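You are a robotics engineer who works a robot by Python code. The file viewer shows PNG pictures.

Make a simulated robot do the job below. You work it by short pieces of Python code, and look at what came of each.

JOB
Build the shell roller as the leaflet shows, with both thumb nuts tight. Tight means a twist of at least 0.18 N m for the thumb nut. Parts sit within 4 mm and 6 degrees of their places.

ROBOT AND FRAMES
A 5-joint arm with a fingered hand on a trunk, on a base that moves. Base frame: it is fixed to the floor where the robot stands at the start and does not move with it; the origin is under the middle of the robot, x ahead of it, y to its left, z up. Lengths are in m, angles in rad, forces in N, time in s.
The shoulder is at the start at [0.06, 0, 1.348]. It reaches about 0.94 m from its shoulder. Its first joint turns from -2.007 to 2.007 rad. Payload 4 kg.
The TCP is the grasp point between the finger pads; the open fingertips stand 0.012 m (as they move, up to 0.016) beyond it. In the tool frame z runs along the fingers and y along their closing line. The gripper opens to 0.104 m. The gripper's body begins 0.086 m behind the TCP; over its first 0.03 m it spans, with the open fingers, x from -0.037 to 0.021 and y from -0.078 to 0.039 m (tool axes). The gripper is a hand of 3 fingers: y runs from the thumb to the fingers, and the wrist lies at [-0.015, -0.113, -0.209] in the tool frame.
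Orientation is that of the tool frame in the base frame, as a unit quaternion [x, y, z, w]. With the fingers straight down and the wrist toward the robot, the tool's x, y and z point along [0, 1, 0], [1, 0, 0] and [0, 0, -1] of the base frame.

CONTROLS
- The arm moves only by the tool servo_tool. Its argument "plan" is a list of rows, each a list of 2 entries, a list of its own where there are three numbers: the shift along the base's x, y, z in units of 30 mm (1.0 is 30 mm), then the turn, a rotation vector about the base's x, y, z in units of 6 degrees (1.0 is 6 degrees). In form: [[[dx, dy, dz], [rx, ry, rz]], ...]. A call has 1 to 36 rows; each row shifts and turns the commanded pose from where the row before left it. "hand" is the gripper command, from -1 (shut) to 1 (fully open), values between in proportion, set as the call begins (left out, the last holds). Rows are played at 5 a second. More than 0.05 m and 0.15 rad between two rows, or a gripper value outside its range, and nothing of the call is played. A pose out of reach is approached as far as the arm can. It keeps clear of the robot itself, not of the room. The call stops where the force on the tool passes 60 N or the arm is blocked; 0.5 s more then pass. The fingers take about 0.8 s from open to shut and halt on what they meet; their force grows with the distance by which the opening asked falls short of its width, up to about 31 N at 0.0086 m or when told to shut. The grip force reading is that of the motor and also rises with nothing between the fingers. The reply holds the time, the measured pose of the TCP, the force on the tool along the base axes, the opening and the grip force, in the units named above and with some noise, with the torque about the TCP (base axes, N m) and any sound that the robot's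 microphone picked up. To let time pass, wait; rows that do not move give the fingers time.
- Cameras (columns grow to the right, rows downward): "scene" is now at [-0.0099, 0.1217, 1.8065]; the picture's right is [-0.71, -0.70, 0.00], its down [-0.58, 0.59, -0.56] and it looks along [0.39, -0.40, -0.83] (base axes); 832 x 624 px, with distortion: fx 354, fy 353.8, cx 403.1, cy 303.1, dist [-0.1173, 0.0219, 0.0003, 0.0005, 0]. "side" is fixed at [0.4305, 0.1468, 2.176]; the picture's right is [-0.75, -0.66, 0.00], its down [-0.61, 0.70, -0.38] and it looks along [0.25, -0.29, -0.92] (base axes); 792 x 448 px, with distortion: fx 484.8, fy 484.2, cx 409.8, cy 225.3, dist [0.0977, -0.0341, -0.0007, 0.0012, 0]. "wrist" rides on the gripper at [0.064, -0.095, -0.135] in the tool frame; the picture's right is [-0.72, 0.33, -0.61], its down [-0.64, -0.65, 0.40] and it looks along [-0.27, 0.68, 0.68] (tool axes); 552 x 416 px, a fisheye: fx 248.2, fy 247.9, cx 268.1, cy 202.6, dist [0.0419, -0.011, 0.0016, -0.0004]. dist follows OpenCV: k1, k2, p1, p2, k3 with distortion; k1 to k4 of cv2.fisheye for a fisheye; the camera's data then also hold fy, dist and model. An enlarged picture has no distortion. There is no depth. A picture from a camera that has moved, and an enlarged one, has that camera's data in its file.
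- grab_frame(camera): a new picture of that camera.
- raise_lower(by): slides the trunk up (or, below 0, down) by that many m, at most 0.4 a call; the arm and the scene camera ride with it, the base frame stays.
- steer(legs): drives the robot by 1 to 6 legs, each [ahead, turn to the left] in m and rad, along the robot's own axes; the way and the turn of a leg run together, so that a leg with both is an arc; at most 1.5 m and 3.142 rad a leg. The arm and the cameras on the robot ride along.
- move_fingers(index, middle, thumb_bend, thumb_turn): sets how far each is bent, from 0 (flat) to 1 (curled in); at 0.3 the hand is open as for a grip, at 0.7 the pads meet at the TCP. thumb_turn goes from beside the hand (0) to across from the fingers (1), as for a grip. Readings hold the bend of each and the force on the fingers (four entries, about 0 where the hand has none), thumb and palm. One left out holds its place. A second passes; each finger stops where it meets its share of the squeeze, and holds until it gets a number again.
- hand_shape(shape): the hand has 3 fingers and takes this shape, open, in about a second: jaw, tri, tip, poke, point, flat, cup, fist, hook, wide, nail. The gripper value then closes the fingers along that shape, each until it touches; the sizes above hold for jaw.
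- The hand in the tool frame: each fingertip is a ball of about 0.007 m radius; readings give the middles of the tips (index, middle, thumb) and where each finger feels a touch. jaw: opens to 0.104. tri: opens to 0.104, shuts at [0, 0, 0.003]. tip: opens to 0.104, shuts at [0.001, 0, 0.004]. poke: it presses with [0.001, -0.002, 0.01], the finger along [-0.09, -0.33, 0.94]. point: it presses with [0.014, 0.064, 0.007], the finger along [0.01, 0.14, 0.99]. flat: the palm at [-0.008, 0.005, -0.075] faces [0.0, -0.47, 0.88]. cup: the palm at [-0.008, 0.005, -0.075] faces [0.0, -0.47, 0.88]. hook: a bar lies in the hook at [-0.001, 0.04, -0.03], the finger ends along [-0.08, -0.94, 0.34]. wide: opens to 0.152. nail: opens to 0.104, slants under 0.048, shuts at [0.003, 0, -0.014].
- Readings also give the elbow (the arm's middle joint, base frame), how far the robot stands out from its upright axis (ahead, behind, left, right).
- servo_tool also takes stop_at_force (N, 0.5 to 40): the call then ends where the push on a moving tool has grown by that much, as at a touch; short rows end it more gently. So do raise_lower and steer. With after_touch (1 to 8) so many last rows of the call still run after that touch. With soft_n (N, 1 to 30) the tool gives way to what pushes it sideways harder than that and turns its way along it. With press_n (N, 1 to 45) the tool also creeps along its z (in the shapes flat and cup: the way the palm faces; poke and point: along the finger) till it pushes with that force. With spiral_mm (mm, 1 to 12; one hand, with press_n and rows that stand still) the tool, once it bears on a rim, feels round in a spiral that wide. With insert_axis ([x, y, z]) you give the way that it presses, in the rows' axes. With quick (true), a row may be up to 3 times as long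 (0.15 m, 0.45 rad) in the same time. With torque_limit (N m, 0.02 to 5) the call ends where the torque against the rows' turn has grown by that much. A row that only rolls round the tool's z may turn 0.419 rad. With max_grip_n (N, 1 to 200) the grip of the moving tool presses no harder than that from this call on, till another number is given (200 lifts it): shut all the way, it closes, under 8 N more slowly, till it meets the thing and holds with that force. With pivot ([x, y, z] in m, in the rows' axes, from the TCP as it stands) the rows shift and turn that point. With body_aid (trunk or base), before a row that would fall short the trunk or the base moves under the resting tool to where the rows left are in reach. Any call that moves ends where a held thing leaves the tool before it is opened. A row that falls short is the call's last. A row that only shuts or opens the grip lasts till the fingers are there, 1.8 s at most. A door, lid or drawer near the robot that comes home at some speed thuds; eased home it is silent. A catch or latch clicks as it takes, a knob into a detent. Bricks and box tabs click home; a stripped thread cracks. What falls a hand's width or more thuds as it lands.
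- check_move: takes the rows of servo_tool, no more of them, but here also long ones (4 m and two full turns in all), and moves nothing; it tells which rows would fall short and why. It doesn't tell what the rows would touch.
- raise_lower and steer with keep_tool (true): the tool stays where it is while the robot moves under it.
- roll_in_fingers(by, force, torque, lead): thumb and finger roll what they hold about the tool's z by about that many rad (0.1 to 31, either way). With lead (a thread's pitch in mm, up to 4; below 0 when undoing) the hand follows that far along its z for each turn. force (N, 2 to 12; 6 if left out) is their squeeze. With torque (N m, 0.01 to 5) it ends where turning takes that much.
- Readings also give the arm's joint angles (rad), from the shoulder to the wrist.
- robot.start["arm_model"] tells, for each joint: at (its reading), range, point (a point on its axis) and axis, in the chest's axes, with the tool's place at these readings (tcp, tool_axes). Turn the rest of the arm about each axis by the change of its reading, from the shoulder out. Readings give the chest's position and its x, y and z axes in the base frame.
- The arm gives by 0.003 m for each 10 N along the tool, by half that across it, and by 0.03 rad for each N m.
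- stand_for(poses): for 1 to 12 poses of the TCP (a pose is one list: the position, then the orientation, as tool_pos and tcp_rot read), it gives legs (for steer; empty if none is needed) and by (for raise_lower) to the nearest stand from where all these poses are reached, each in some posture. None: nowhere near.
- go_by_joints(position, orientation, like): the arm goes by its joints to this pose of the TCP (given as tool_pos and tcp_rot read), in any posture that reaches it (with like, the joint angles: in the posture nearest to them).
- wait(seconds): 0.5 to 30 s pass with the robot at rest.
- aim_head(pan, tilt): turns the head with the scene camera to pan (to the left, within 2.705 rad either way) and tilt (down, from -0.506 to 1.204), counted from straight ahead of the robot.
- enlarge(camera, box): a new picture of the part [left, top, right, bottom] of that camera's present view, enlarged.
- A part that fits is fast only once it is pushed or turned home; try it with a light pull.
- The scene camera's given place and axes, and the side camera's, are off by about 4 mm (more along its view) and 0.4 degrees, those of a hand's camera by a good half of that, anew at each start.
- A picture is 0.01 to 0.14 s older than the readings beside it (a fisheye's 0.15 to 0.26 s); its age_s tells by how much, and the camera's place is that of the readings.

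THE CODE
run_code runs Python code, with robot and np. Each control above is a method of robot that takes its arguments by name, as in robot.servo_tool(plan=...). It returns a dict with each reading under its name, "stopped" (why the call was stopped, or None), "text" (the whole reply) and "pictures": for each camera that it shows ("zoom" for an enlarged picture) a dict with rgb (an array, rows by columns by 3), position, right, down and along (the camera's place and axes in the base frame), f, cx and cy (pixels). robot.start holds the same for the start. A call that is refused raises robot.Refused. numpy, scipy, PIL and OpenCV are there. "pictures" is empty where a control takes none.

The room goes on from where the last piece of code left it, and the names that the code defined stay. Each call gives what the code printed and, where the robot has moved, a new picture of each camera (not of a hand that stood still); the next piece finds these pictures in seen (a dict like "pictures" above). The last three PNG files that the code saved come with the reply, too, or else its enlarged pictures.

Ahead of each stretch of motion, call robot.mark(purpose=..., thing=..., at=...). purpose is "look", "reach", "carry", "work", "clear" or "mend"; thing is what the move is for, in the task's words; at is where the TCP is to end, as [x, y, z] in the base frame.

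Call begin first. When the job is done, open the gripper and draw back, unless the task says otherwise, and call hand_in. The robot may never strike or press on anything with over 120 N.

Request:
begin()

```text
The code runs in /workdir/runs/start0.
t: 0.0
tool_pos: [0.2304, -0.3559, 1.0229]
tcp_rot: [0.952, 0.181, 0.066, 0.238]
wrist_force: [-0.1, -0.2, 0.5]
torque: [-0.01, -0.01, 0.0]
gripper_width: 0.1031
gripper_force: 0.0
shape: jaw
bend: [0.3, 0.3, 0.3, 0.97]
finger forces: [0.1, 0.0, 0.0, 0.1, 0.1, 0.0]
fingertips: [[0.0058, 0.0579, 0.0028], [-0.0104, 0.059, 0.0042], [0.0, -0.0598, 0.0012]]
joint angles: [1.168, 1.045, 0.0, 2.539, 0.0, -1.588, 0.044]
elbow: [0.1835, -0.29, 1.4883]
trunk travel left (down, up): [-0.861, 0.129]
robot x, y, heading: [-0.0009, -0.0013, 0.002]
stands out: [0.286, 0.286, 0.326, 0.422]
chest position: [-0.0007, 0.0001, 1.3499]
chest axes: [[1.0, 0.0, 0.0], [0.0, 1.0, 0.0], [0.0, 0.0, 1.0]]
head pan, tilt: [-0.794, 0.979]
at 0 s; pictures: scene, wrist, side
```

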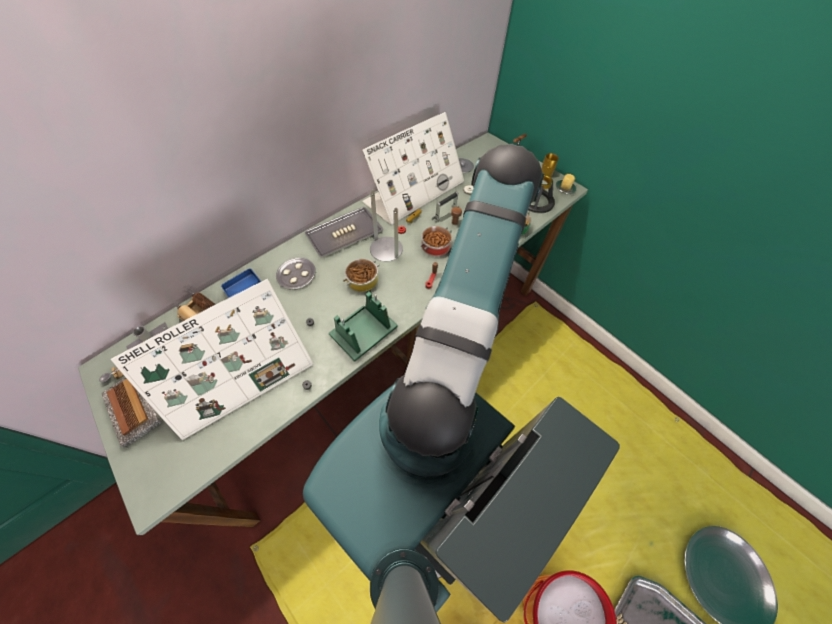

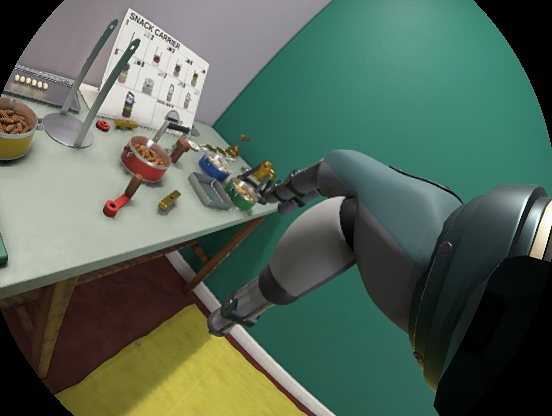

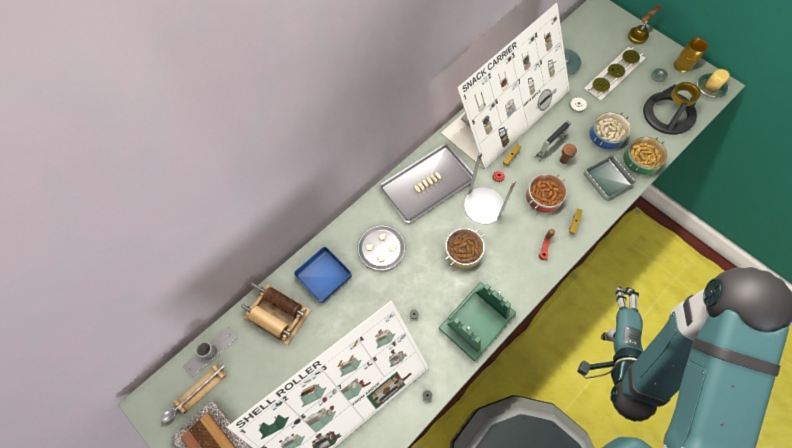

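```python
import json
from PIL import Image
print({k:v for k,v in robot.start.items() if k not in ('pictures','text')})
def save(p,name):
    Image.fromarray(p['rgb']).save(name)
r=robot.enlarge(camera='scene',box=[100,270,330,445])
print(r.keys()); p=r['pictures']['zoom']; print({k:(v if k!='rgb' else v.shape) for k,v in p.items()})
save(p,'a.png')
r=robot.enlarge(camera='side',box=[220,290,440,448])
save(r['pictures']['zoom'],'b.png')
```

```text
{'stopped': None, 't': 0.0, 'tool_pos': [0.2304, -0.3559, 1.0229], 'tcp_rot': [0.952, 0.181, 0.066, 0.238], 'wrist_force': [-0.1, -0.2, 0.5], 'torque': [-0.01, -0.01, 0.0], 'gripper_width': 0.1031, 'gripper_force': 0.0, 'shape': 'jaw', 'bend': [0.3, 0.3, 0.3, 0.97], 'finger forces': [0.1, 0.0, 0.0, 0.1, 0.1, 0.0], 'fingertips': [[0.0058, 0.0579, 0.0028], [-0.0104, 0.059, 0.0042], [0.0, -0.0598, 0.0012]], 'joint angles': [1.168, 1.045, 0.0, 2.539, 0.0, -1.588, 0.044], 'elbow': [0.1835, -0.29, 1.4883], 'trunk travel left (down, up)': [-0.861, 0.129], 'robot x, y, heading': [-0.0009, -0.0013, 0.002], 'stands out': [0.286, 0.286, 0.326, 0.422], 'chest position': [-0.0007, 0.0001, 1.3499], 'chest axes': [[1.0, 0.0, 0.0], [0.0, 1.0, 0.0], [0.0, 0.0, 1.0]], 'head pan, tilt': [-0.794, 0.979], 'arm_model': {'at': [1.16745, 1.04493, 0.0, 2.54033, 0.0, -1.58842, 0.04381], 'range': [[-1.95477, 1.95477], [-0.31416, 2.70526], [0.0, 0.0], [0.03491, 2.56563], [0.0, 0.0], [-2.00713, 2.00713], [-3.00197, 3.00197]], 'point': [[0.06, 0.0001, -0.1019], [0.06, 0.0001, -0.0019], [0.0946, -0.0809, 0.0492], [0.1826, -0.2871, 0.1361], [0.1767, -0.2734, 0.0176], [0.1361, -0.1782, -0.2003], [0.1611, -0.2368, -0.2292]], 'axis': [[0.0, 0.0, -1.0], [0.9197, 0.3925, 0.0], [0.0, 0.0, 0.0], [0.9197, 0.3925, 0.0], [0.0, 0.0, 0.0], [0.9197, 0.3925, 0.0], [0.3574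, -0.8375, -0.4132]], 'slides': [False, False, False, False, False, False, False], 'tcp': [0.2299, -0.3557, -0.329], 'tool_axes': [[0.9259, 0.3756, 0.0398], [0.3125, -0.821, 0.4779], [0.2121, -0.43, -0.8775]]}}
dict_keys(['stopped', 'text', '3.14 times; it has an f, cx and cy of its own', 'pictures'])
{'position': array([-0.0099,  0.1217,  1.8065]), 'right': array([-0.7133, -0.7009,  0.    ]), 'down': array([-0.582 ,  0.5923, -0.5572]), 'along': array([ 0.3906, -0.3974, -0.8304]), 'f': 1111.6, 'cx': 1063.1, 'cy': 122.1, 'age_s': 0.038, 'rgb': (627, 832, 3)}
at 0 s; pictures: a.png, b.png
```

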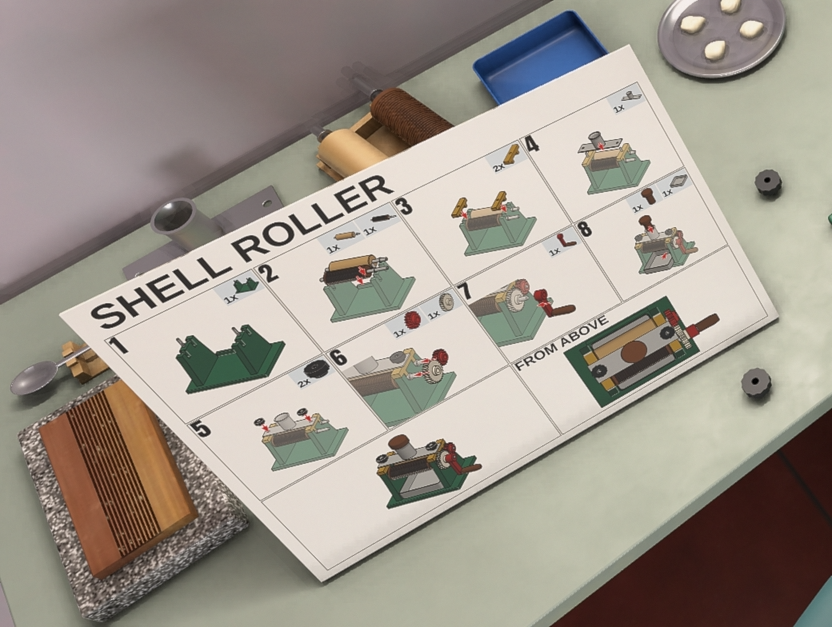

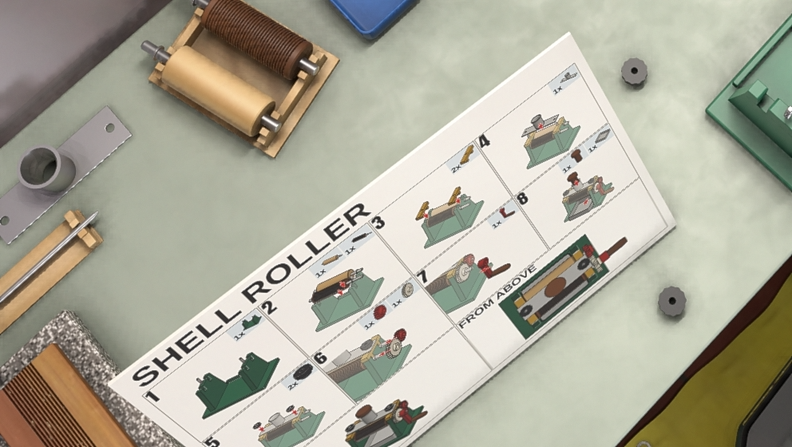

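```python
def zoom(cam,box,name=None):
    r=robot.enlarge(camera=cam,box=box); p=r['pictures']['zoom']
    if name: save(p,name)
    return p
zoom('scene',[125,305,235,385],'a.png')
zoom('scene',[205,290,295,360],'b.png')
zoom('scene',[150,350,260,432],'c.png')
```

```text
at 0 s; pictures: a.png, b.png, c.png
```

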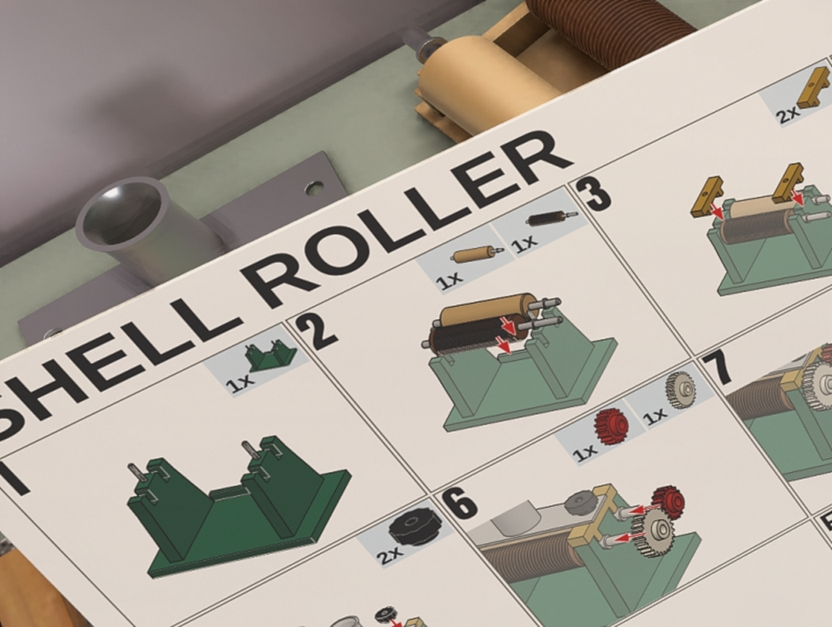

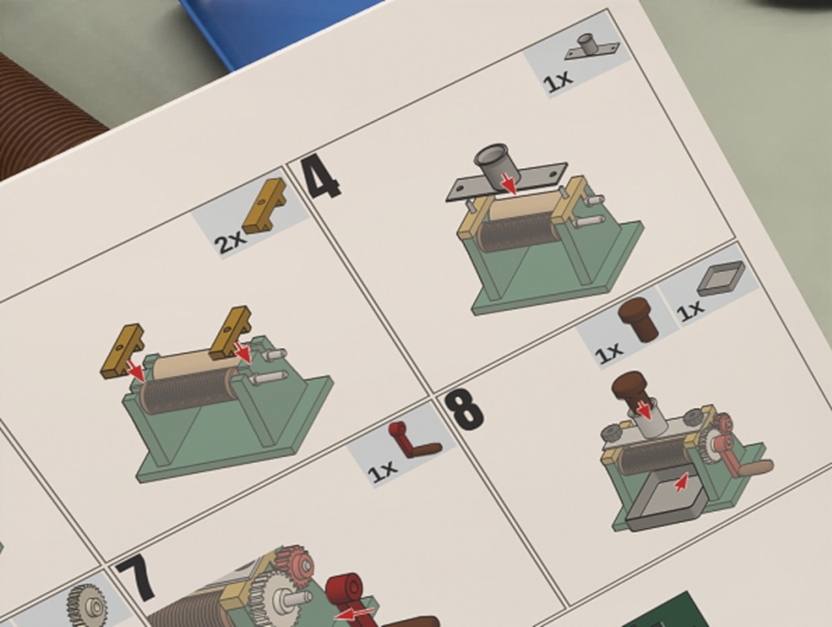

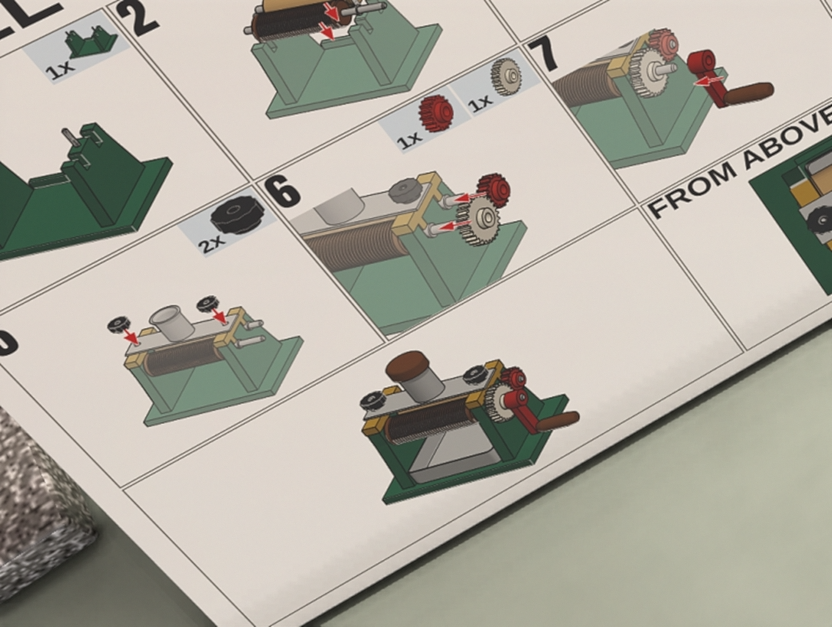

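```python
zoom('scene',[240,345,305,398],'a.png')
zoom('side',[425,270,535,370],'b.png')
zoom('scene',[320,280,405,365],'c.png')
```

```text
at 0 s; pictures: a.png, b.png, c.png
```

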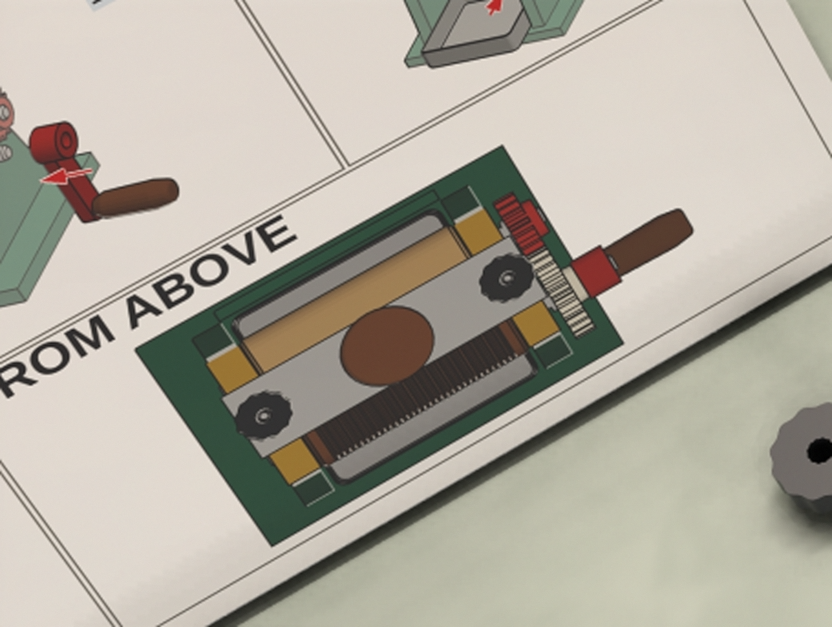

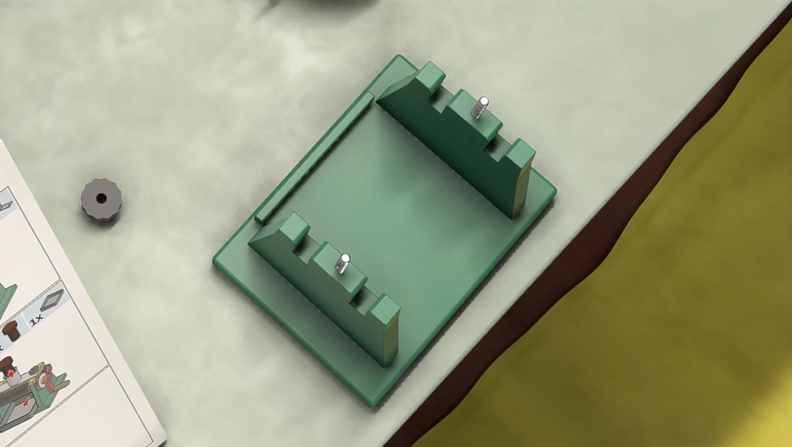

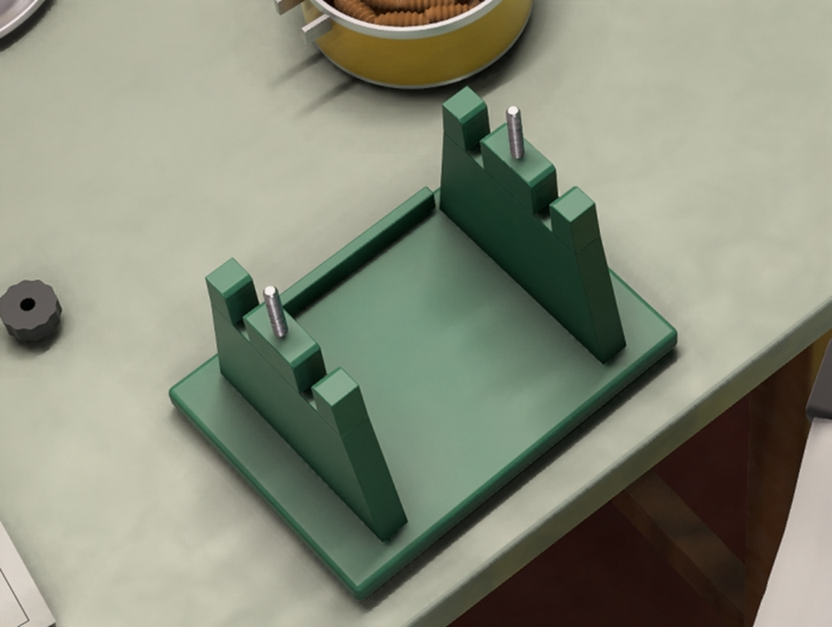

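```python
zoom('side',[450,80,680,280],'a.png')
zoom('side',[150,240,360,430],'b.png')
zoom('side',[540,0,760,170],'c.png')
```

```text
at 0 s; pictures: a.png, b.png, c.png
```

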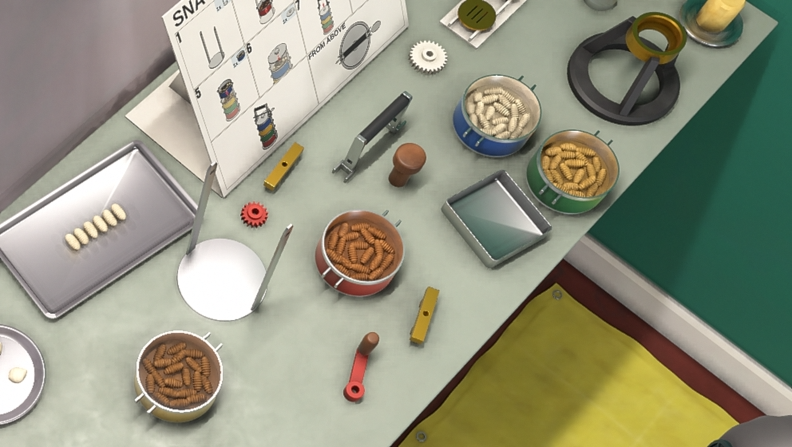

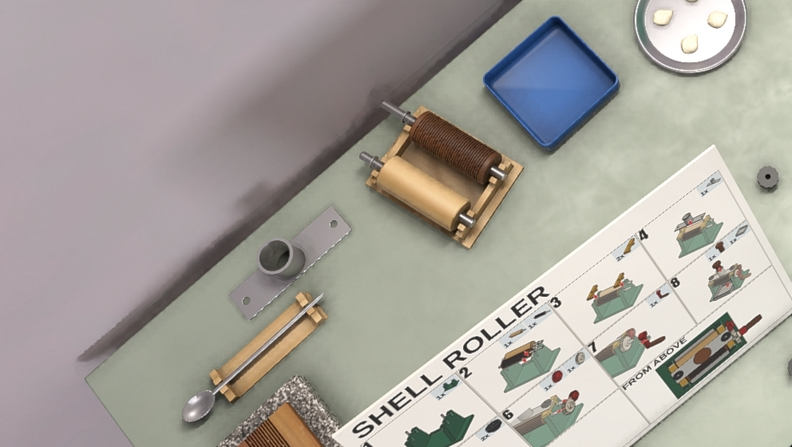

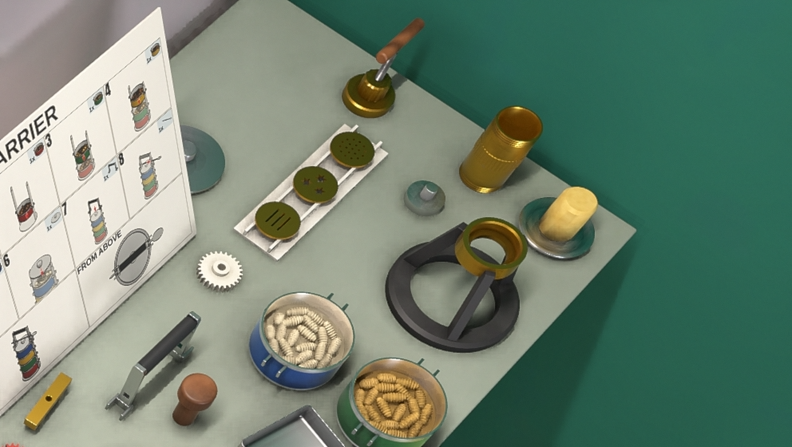

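```python
import cv2
from scipy.spatial.transform import Rotation as Rot
from scipy.optimize import least_squares
np.set_printoptions(precision=4,suppress=True,linewidth=160)
for k,p in robot.start['pictures'].items(): print(k,{a:(b if a!='rgb' else b.shape) for a,b in p.items()})
def camR(p):
    M=np.array([p['right'],p['down'],p['along']],float)
    U,S,Vt=np.linalg.svd(M); return U@Vt
def ray(p,uv):
    uv=np.array(uv,float).reshape(-1,1,2)
    K=np.array([[p['f'],0,p['cx']],[0,p.get('fy',p['f']),p['cy']],[0,0,1]],float)
    if 'dist' in p and p['dist'] is not None and np.any(p['dist']):
        if 'fish' in str(p.get('model','')):
            n=cv2.fisheye.undistortPoints(uv,K,np.array(p['dist'],float)[:4])
        else:
            n=cv2.undistortPointsIter(uv,K,np.array(p['dist'],float),None,None,(3,100,1e-10))
        n=n.reshape(-1,2)
    else:
        n=(uv.reshape(-1,2)-[p['cx'],p['cy']])/[K[0,0],K[1,1]]
    d=np.c_[n,np.ones(len(n))]@camR(p)
    d/=np.linalg.norm(d,axis=1,keepdims=True)
    return d if len(d)>1 else d[0]
def proj(p,X):
    X=np.array(X,float).reshape(-1,3)
    c=(X-p['position'])@camR(p).T
    K=np.array([[p['f'],0,p['cx']],[0,p.get('fy',p['f']),p['cy']],[0,0,1]],float)
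    if 'dist' in p and p['dist'] is not None and np.any(p['dist']):
        if 'fish' in str(p.get('model','')):
            r=np.hypot(c[:,0],c[:,1]); th=np.arctan2(r,c[:,2]); k=p['dist']
            td=th*(1+k[0]*th**2+k[1]*th**4+k[2]*th**6+k[3]*th**8)
            uv=np.c_[c[:,0]/r*td*K[0,0]+K[0,2],c[:,1]/r*td*K[1,1]+K[1,2]]
        else:
            uv=cv2.projectPoints(c,np.zeros(3),np.zeros(3),K,np.array(p['dist'],float))[0].reshape(-1,2)
    else:
        uv=c[:,:2]/c[:,2:]*[K[0,0],K[1,1]]+[K[0,2],K[1,2]]
    return uv if len(uv)>1 else uv[0]
def onz(p,uv,z):
    d=np.atleast_2d(ray(p,uv)); t=(z-p['position'][2])/d[:,2]
    X=p['position']+d*t[:,None]
    return X if len(X)>1 else X[0]
def tri(*obs):
    A=np.zeros((3,3));b=np.zeros(3)
    L=[]
    for p,uv in obs:
        d=ray(p,uv);M=np.eye(3)-np.outer(d,d);A+=M;b+=M@p['position'];L.append((M,p['position']))
    X=np.linalg.solve(A,b)
    return X,[round(float(np.linalg.norm(M@(X-o))),4) for M,o in L]
S0=robot.start['pictures']['scene'];D0=robot.start['pictures']['side'];W0=robot.start['pictures']['wrist']
fs=zoom('scene',[320,280,405,365]); fd=zoom('side',[425,270,535,370])
pairs={'studL':((270,290),(346,257)),'studR':((513,110),(484,100)),'cFL':((361,587),(374,402)),'cFR':((676,335),(556,190)),'cBL':((171,394),(214,260)),'nut':((28,304),(101,198))}
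for k,(a,b) in pairs.items(): print(k,tri((fs,a),(fd,b)))
print('tablecorner',tri((S0,(79,365)),(D0,(119,404))),tri((S0,(588,189)),(D0,(745,86))))
```

```text
scene {'position': array([-0.0099,  0.1217,  1.8065]), 'right': array([-0.7133, -0.7009,  0.    ]), 'down': array([-0.582 ,  0.5923, -0.5572]), 'along': array([ 0.3906, -0.3974, -0.8304]), 'f': 354.0, 'cx': 403.1, 'cy': 303.1, 'fy': 353.8, 'dist': array([-0.1173,  0.0219,  0.0003,  0.0005,  0.    ]), 'model': 'radial', 'age_s': 0.038, 'rgb': (624, 832, 3)}
wrist {'position': array([ 0.2302, -0.1958,  1.0985]), 'right': array([-0.694 , -0.2749,  0.6654]), 'down': array([-0.7116,  0.1209, -0.6922]), 'along': array([ 0.1098, -0.9539, -0.2795]), 'f': 248.2, 'cx': 268.1, 'cy': 202.6, 'fy': 247.9, 'dist': array([ 0.0419, -0.011 ,  0.0016, -0.0004]), 'model': 'fisheye', 'age_s': 0.211, 'rgb': (416, 552, 3)}
side {'position': array([0.4305, 0.1468, 2.176 ]), 'right': array([-0.7529, -0.6581,  0.    ]), 'down': array([-0.6076,  0.6952, -0.3841]), 'along': array([ 0.2528, -0.2892, -0.9233]), 'f': 484.8, 'cx': 409.8, 'cy': 225.3, 'fy': 484.2, 'dist': array([ 0.0977, -0.0341, -0.0007,  0.0012,  0.    ]), 'model': 'radial', 'age_s': 0.049, 'rgb': (448, 792, 3)}
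studL (array([ 0.4725, -0.1246,  0.9575]), [0.0006, 0.0006])
studR (array([ 0.4687, -0.2477,  0.956 ]), [0.0011, 0.0011])
cFL (array([ 0.4103, -0.0967,  0.8266]), [0.0006, 0.0006])
cFR (array([ 0.4042, -0.2738,  0.8226]), [0.0007, 0.0007])
cBL (array([ 0.5371, -0.0989,  0.8264]), [0.0007, 0.0007])
nut (array([ 0.6139, -0.0816,  0.832 ]), [0.0011, 0.0011])
tablecorner (array([1.0274, 0.5722, 0.8377]), [0.0037, 0.0037]) (array([ 0.2969, -1.3869,  0.8133]), [0.0048, 0.0048])
at 0 s; pictures: 013_zoom.png, 014_zoom.png
```

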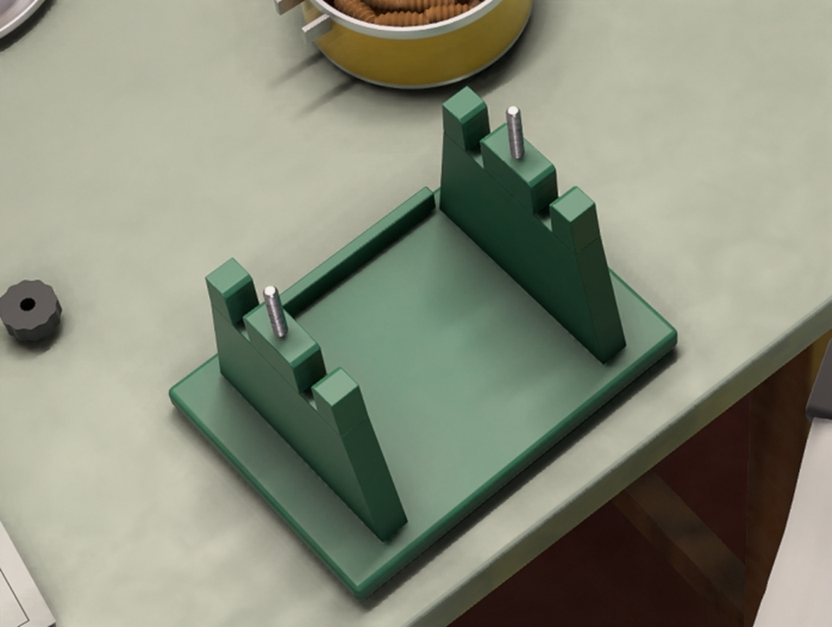

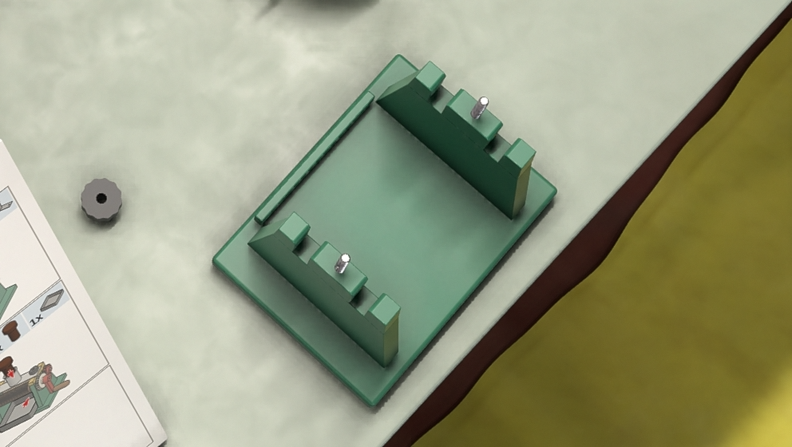

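```python
def ortho(pics,z,xr,yr,res,name=None,grid=0.1):
    # picture up = +x, picture right = -y
    xs=np.arange(xr[1],xr[0],-res); ys=np.arange(yr[1],yr[0],-res)
    Y,X=np.meshgrid(ys,xs); P=np.c_[X.ravel(),Y.ravel(),np.full(X.size,z)]
    out=np.zeros(X.shape+(3,),np.uint8)
    for p in pics:
        uv=proj(p,P).reshape(X.shape+(2,)).astype(np.float32)
        h,w=p['rgb'].shape[:2]
        m=(uv[...,0]>=0)&(uv[...,0]<w-1)&(uv[...,1]>=0)&(uv[...,1]<h-1)
        im=cv2.remap(p['rgb'],uv[...,0],uv[...,1],cv2.INTER_CUBIC); out[m]=im[m]
    if grid:
        for gx in np.arange(np.ceil(xr[0]/grid)*grid,xr[1],grid):
            r_=int(round((xr[1]-gx)/res))
            if 0<=r_<out.shape[0]:
                out[r_,::3]=(0,0,255); cv2.putText(out,'%.2f'%gx,(2,r_-2),0,0.4,(0,0,255),1)
        for gy in np.arange(np.ceil(yr[0]/grid)*grid,yr[1],grid):
            c_=int(round((yr[1]-gy)/res))
            if 0<=c_<out.shape[1]:
                out[::3,c_]=(0,0,255); cv2.putText(out,'%.2f'%gy,(c_+2,12),0,0.4,(0,0,255),1)
    if name: Image.fromarray(out).save(name)
    return out
tiles=[D0]
for x0,y0 in [(100,300),(250,300),(400,300),(200,180),(350,180),(500,180),(400,60),(550,60),(550,0),(450,0)]:
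    tiles.append(zoom('side',[x0,y0,x0+240,min(448,y0+148)]))
ortho(tiles,0.815,(0.25,1.1),(-0.45,0.65),0.001,'a.png')
ortho(tiles,0.815,(0.25,1.1),(-1.45,-0.35),0.001,'b.png');
```

```text
at 0 s; pictures: a.png, b.png
```

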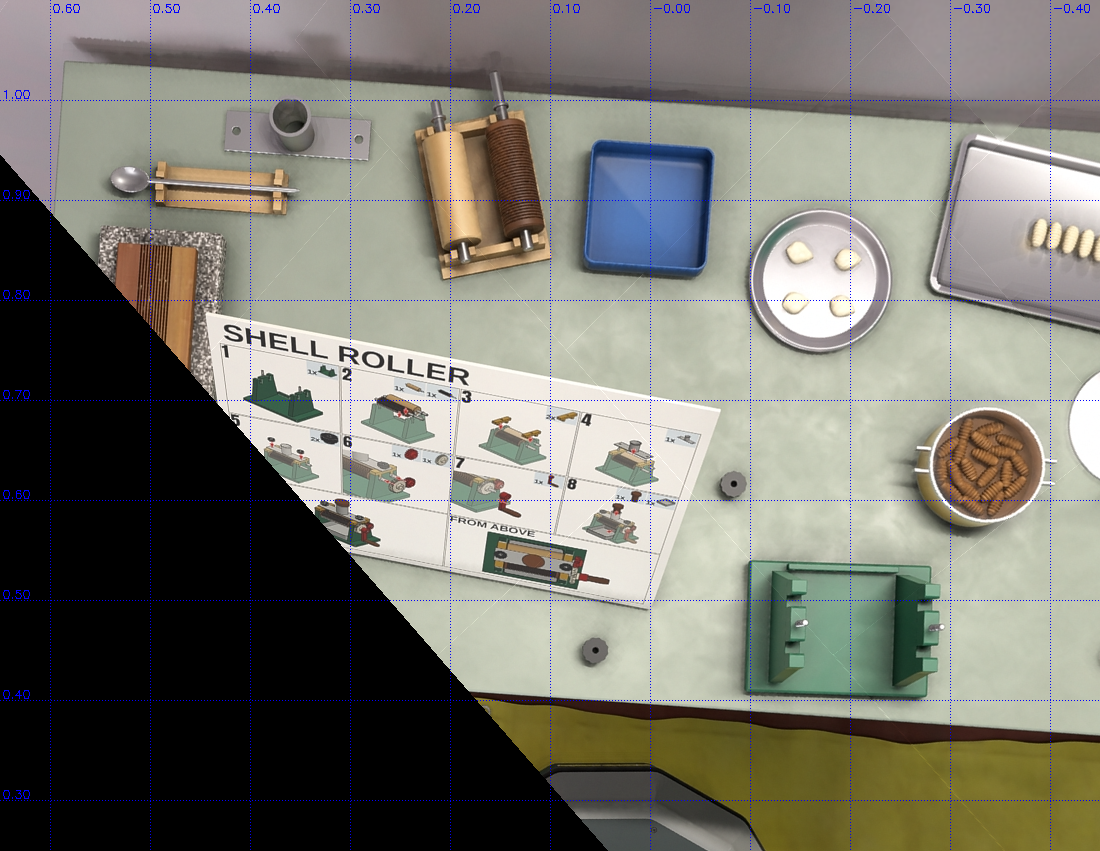

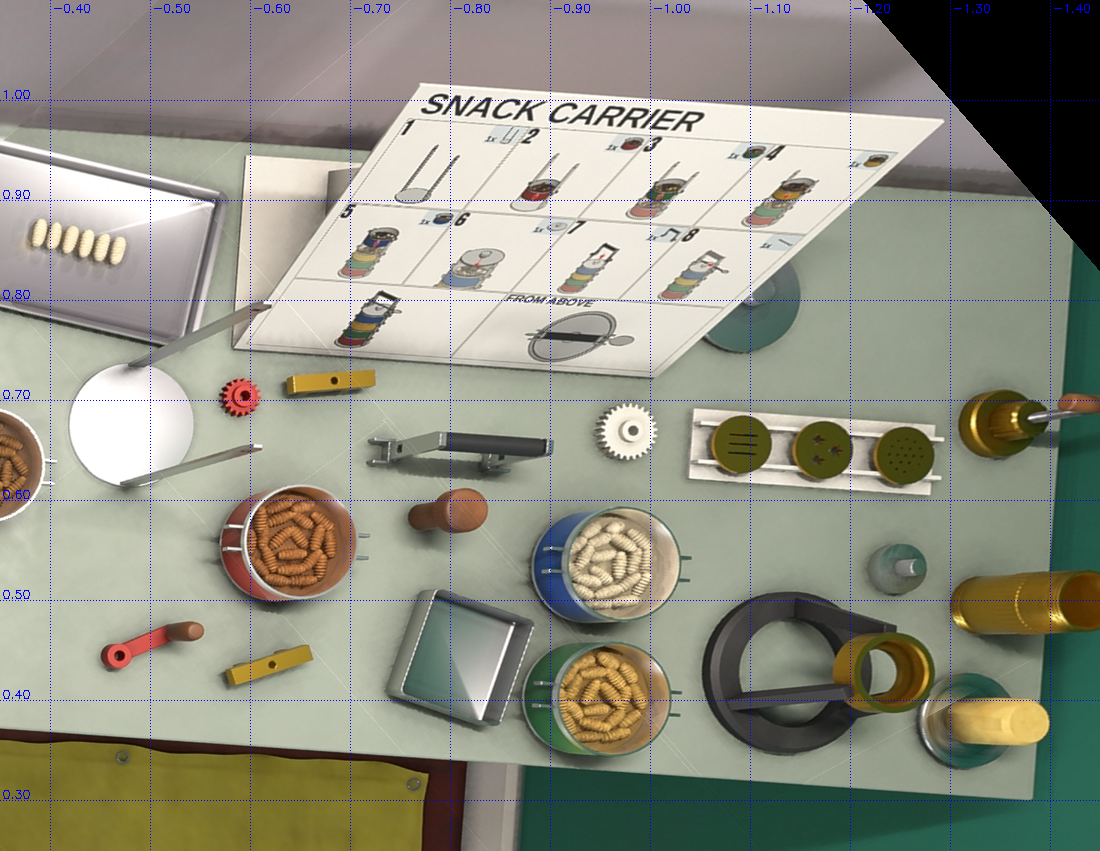

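```python
def zoomat(cam,X,w,name=None,base=None):
    if base is None: base=D0 if cam=='side' else robot.grab_frame(camera=cam)['pictures'][cam]
    u,v=proj(base,X); H,W=base['rgb'].shape[:2]; h=w*H/W
    l=min(max(0,u-w/2),W-w); t=min(max(0,v-h/2),H-h)
    return zoom(cam,[int(round(l)),int(round(t)),int(round(l+w)),int(round(t+h))],name)
def crop(p,X,half,scale):
    u,v=proj(p,X); M=np.array([[scale,0,scale*(half-u)],[0,scale,scale*(half-v)]])
    return cv2.warpAffine(p['rgb'],M,(int(2*half*scale),int(2*half*scale)),flags=cv2.INTER_CUBIC)
rd=zoomat('side',[0.92,0.17,0.86],130,'a.png')
ims=[]
for X in [(0.70,-0.585,0.83),(0.667,-0.972,0.83),(0.445,-0.465,0.83),(0.715,-0.675,0.83),(0.435,-0.615,0.83),(0.585,-0.775,0.85)]:
    p=zoomat('side',X,80); print(p['f']); ims.append(crop(p,X,130,1.6))
Image.fromarray(np.vstack([np.hstack(ims[:3]),np.hstack(ims[3:])])).save('b.png')
```

```text
4812.2
4820.7
4837.7
4712.9
4846.3
4720.9
at 0 s; pictures: a.png, b.png
```

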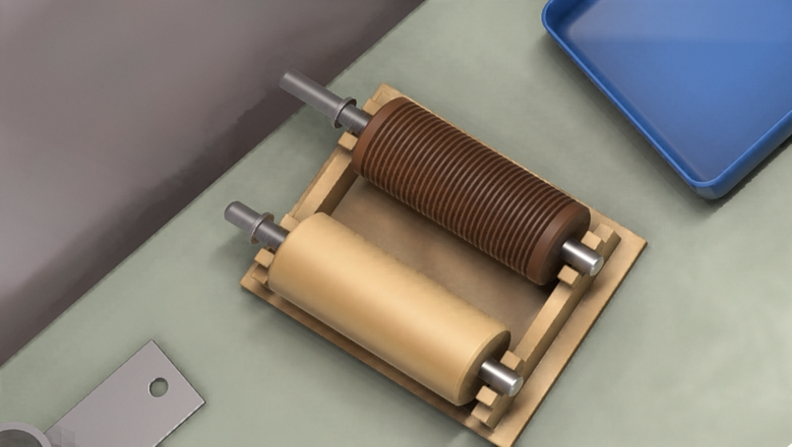

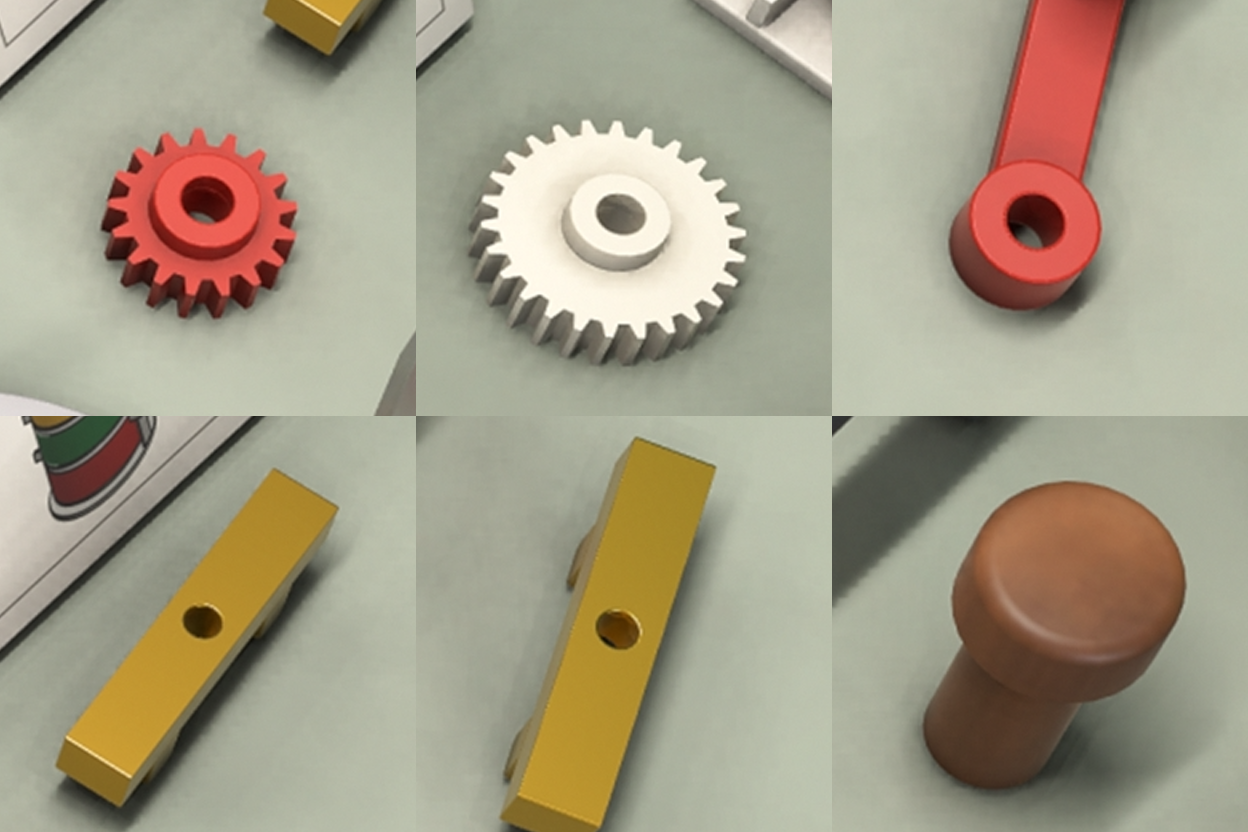

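```python
def zavg(cam,X,w,n=4,base=None):
    ps=[zoomat(cam,X,w,base=base) for i in range(n)]
    p=dict(ps[0]); p['rgb']=np.mean([q['rgb'] for q in ps],axis=0).round().astype(np.uint8); return p
def gam(im,g): return (255*(im/255.)**g).astype(np.uint8)
ims=[]
for X in [(0.70,-0.585,0.832),(0.667,-0.972,0.832),(0.445,-0.462,0.834)]:
    p=zavg('side',X,60); ims.append(gam(crop(p,X,65,3.2),0.7))
for X in [(1.0,0.15,0.86),(0.985,0.215,0.86),(0.614,-0.082,0.83)]:
    p=zavg('side',X,60); ims.append(gam(crop(p,X,130,1.6),0.7))
Image.fromarray(np.vstack([np.hstack(ims[:3]),np.hstack(ims[3:])])).save('a.png')
zoom('scene',[195,350,255,395],'b.png'); zoom('scene',[250,322,300,360],'c.png');
```

```text
at 0 s; pictures: a.png, b.png, c.png
```

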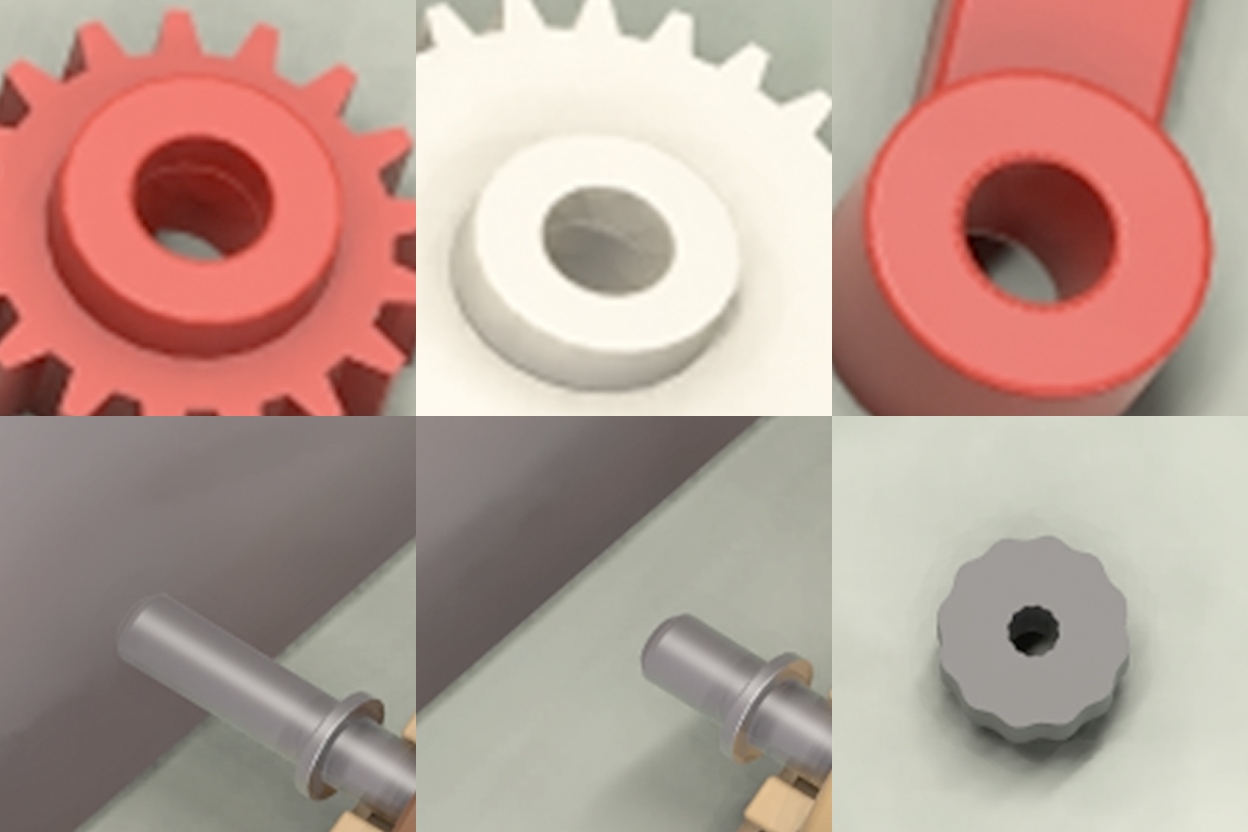

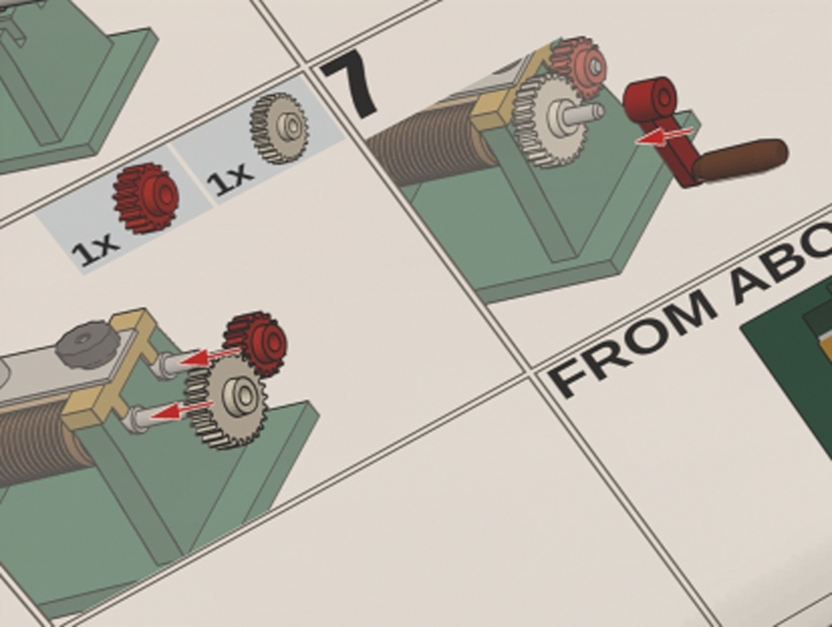

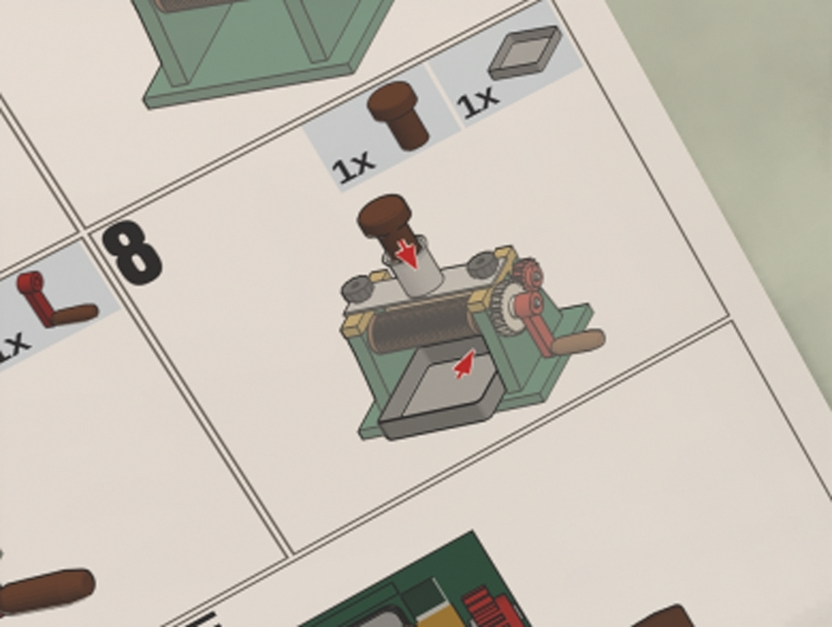

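```python
hp=zavg('side',(0.965,0.355,0.83),100); save(hp,'a.png')
tr=zavg('side',(0.445,-0.805,0.83),100); save(tr,'b.png')
zoom('scene',[200,300,640,624],'c.png');
```

```text
at 0 s; pictures: a.png, b.png, c.png
```

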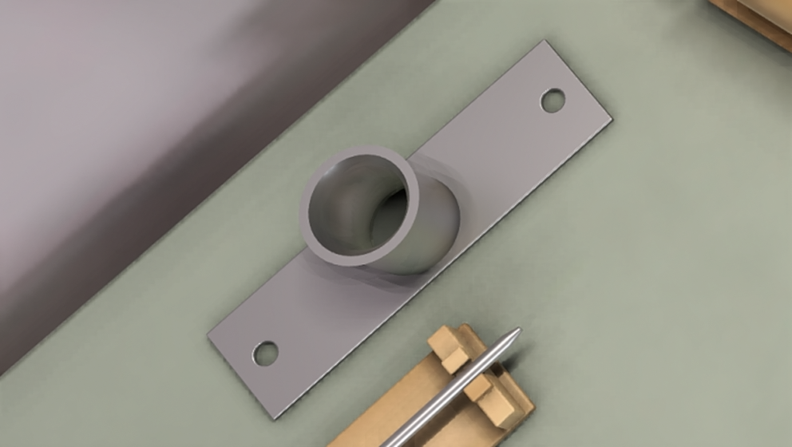

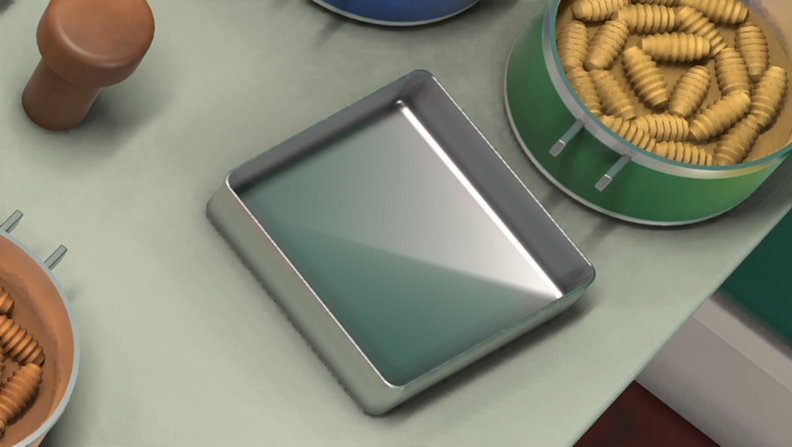

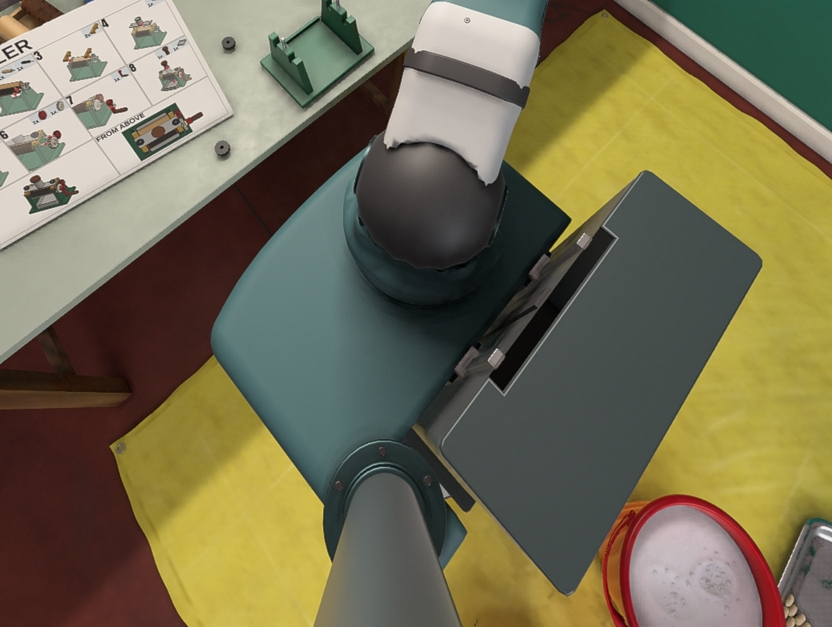

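```python
ortho([S0],0.0,(-1.3,1.1),(-1.6,1.2),0.003,'a.png',grid=0.2)
zoom('side',[430,250,792,448],'b.png')
print(onz(D0,[(453,447),(470,412),(505,398),(550,400),(590,440)],0.3))
print(onz(S0,[(304,492),(385,395),(515,428),(558,398),(619,445),(507,618),(422,542)],1.2))
```

```text
[[ 0.2831  0.0886  0.3   ]
 [ 0.3073 -0.038   0.3   ]
 [ 0.2419 -0.1581  0.3   ]
 [ 0.1188 -0.2597  0.3   ]
 [-0.0544 -0.244   0.3   ]]
[[ 0.1361  0.1951  1.2   ]
 [ 0.1609 -0.0064  1.2   ]
 [-0.0403 -0.1193  1.2   ]
 [-0.0667 -0.217   1.2   ]
 [-0.1925 -0.2187  1.2   ]
 [-0.1932  0.1042  1.2   ]
 [-0.0419  0.1147  1.2   ]]
at 0 s; pictures: a.png, b.png
```

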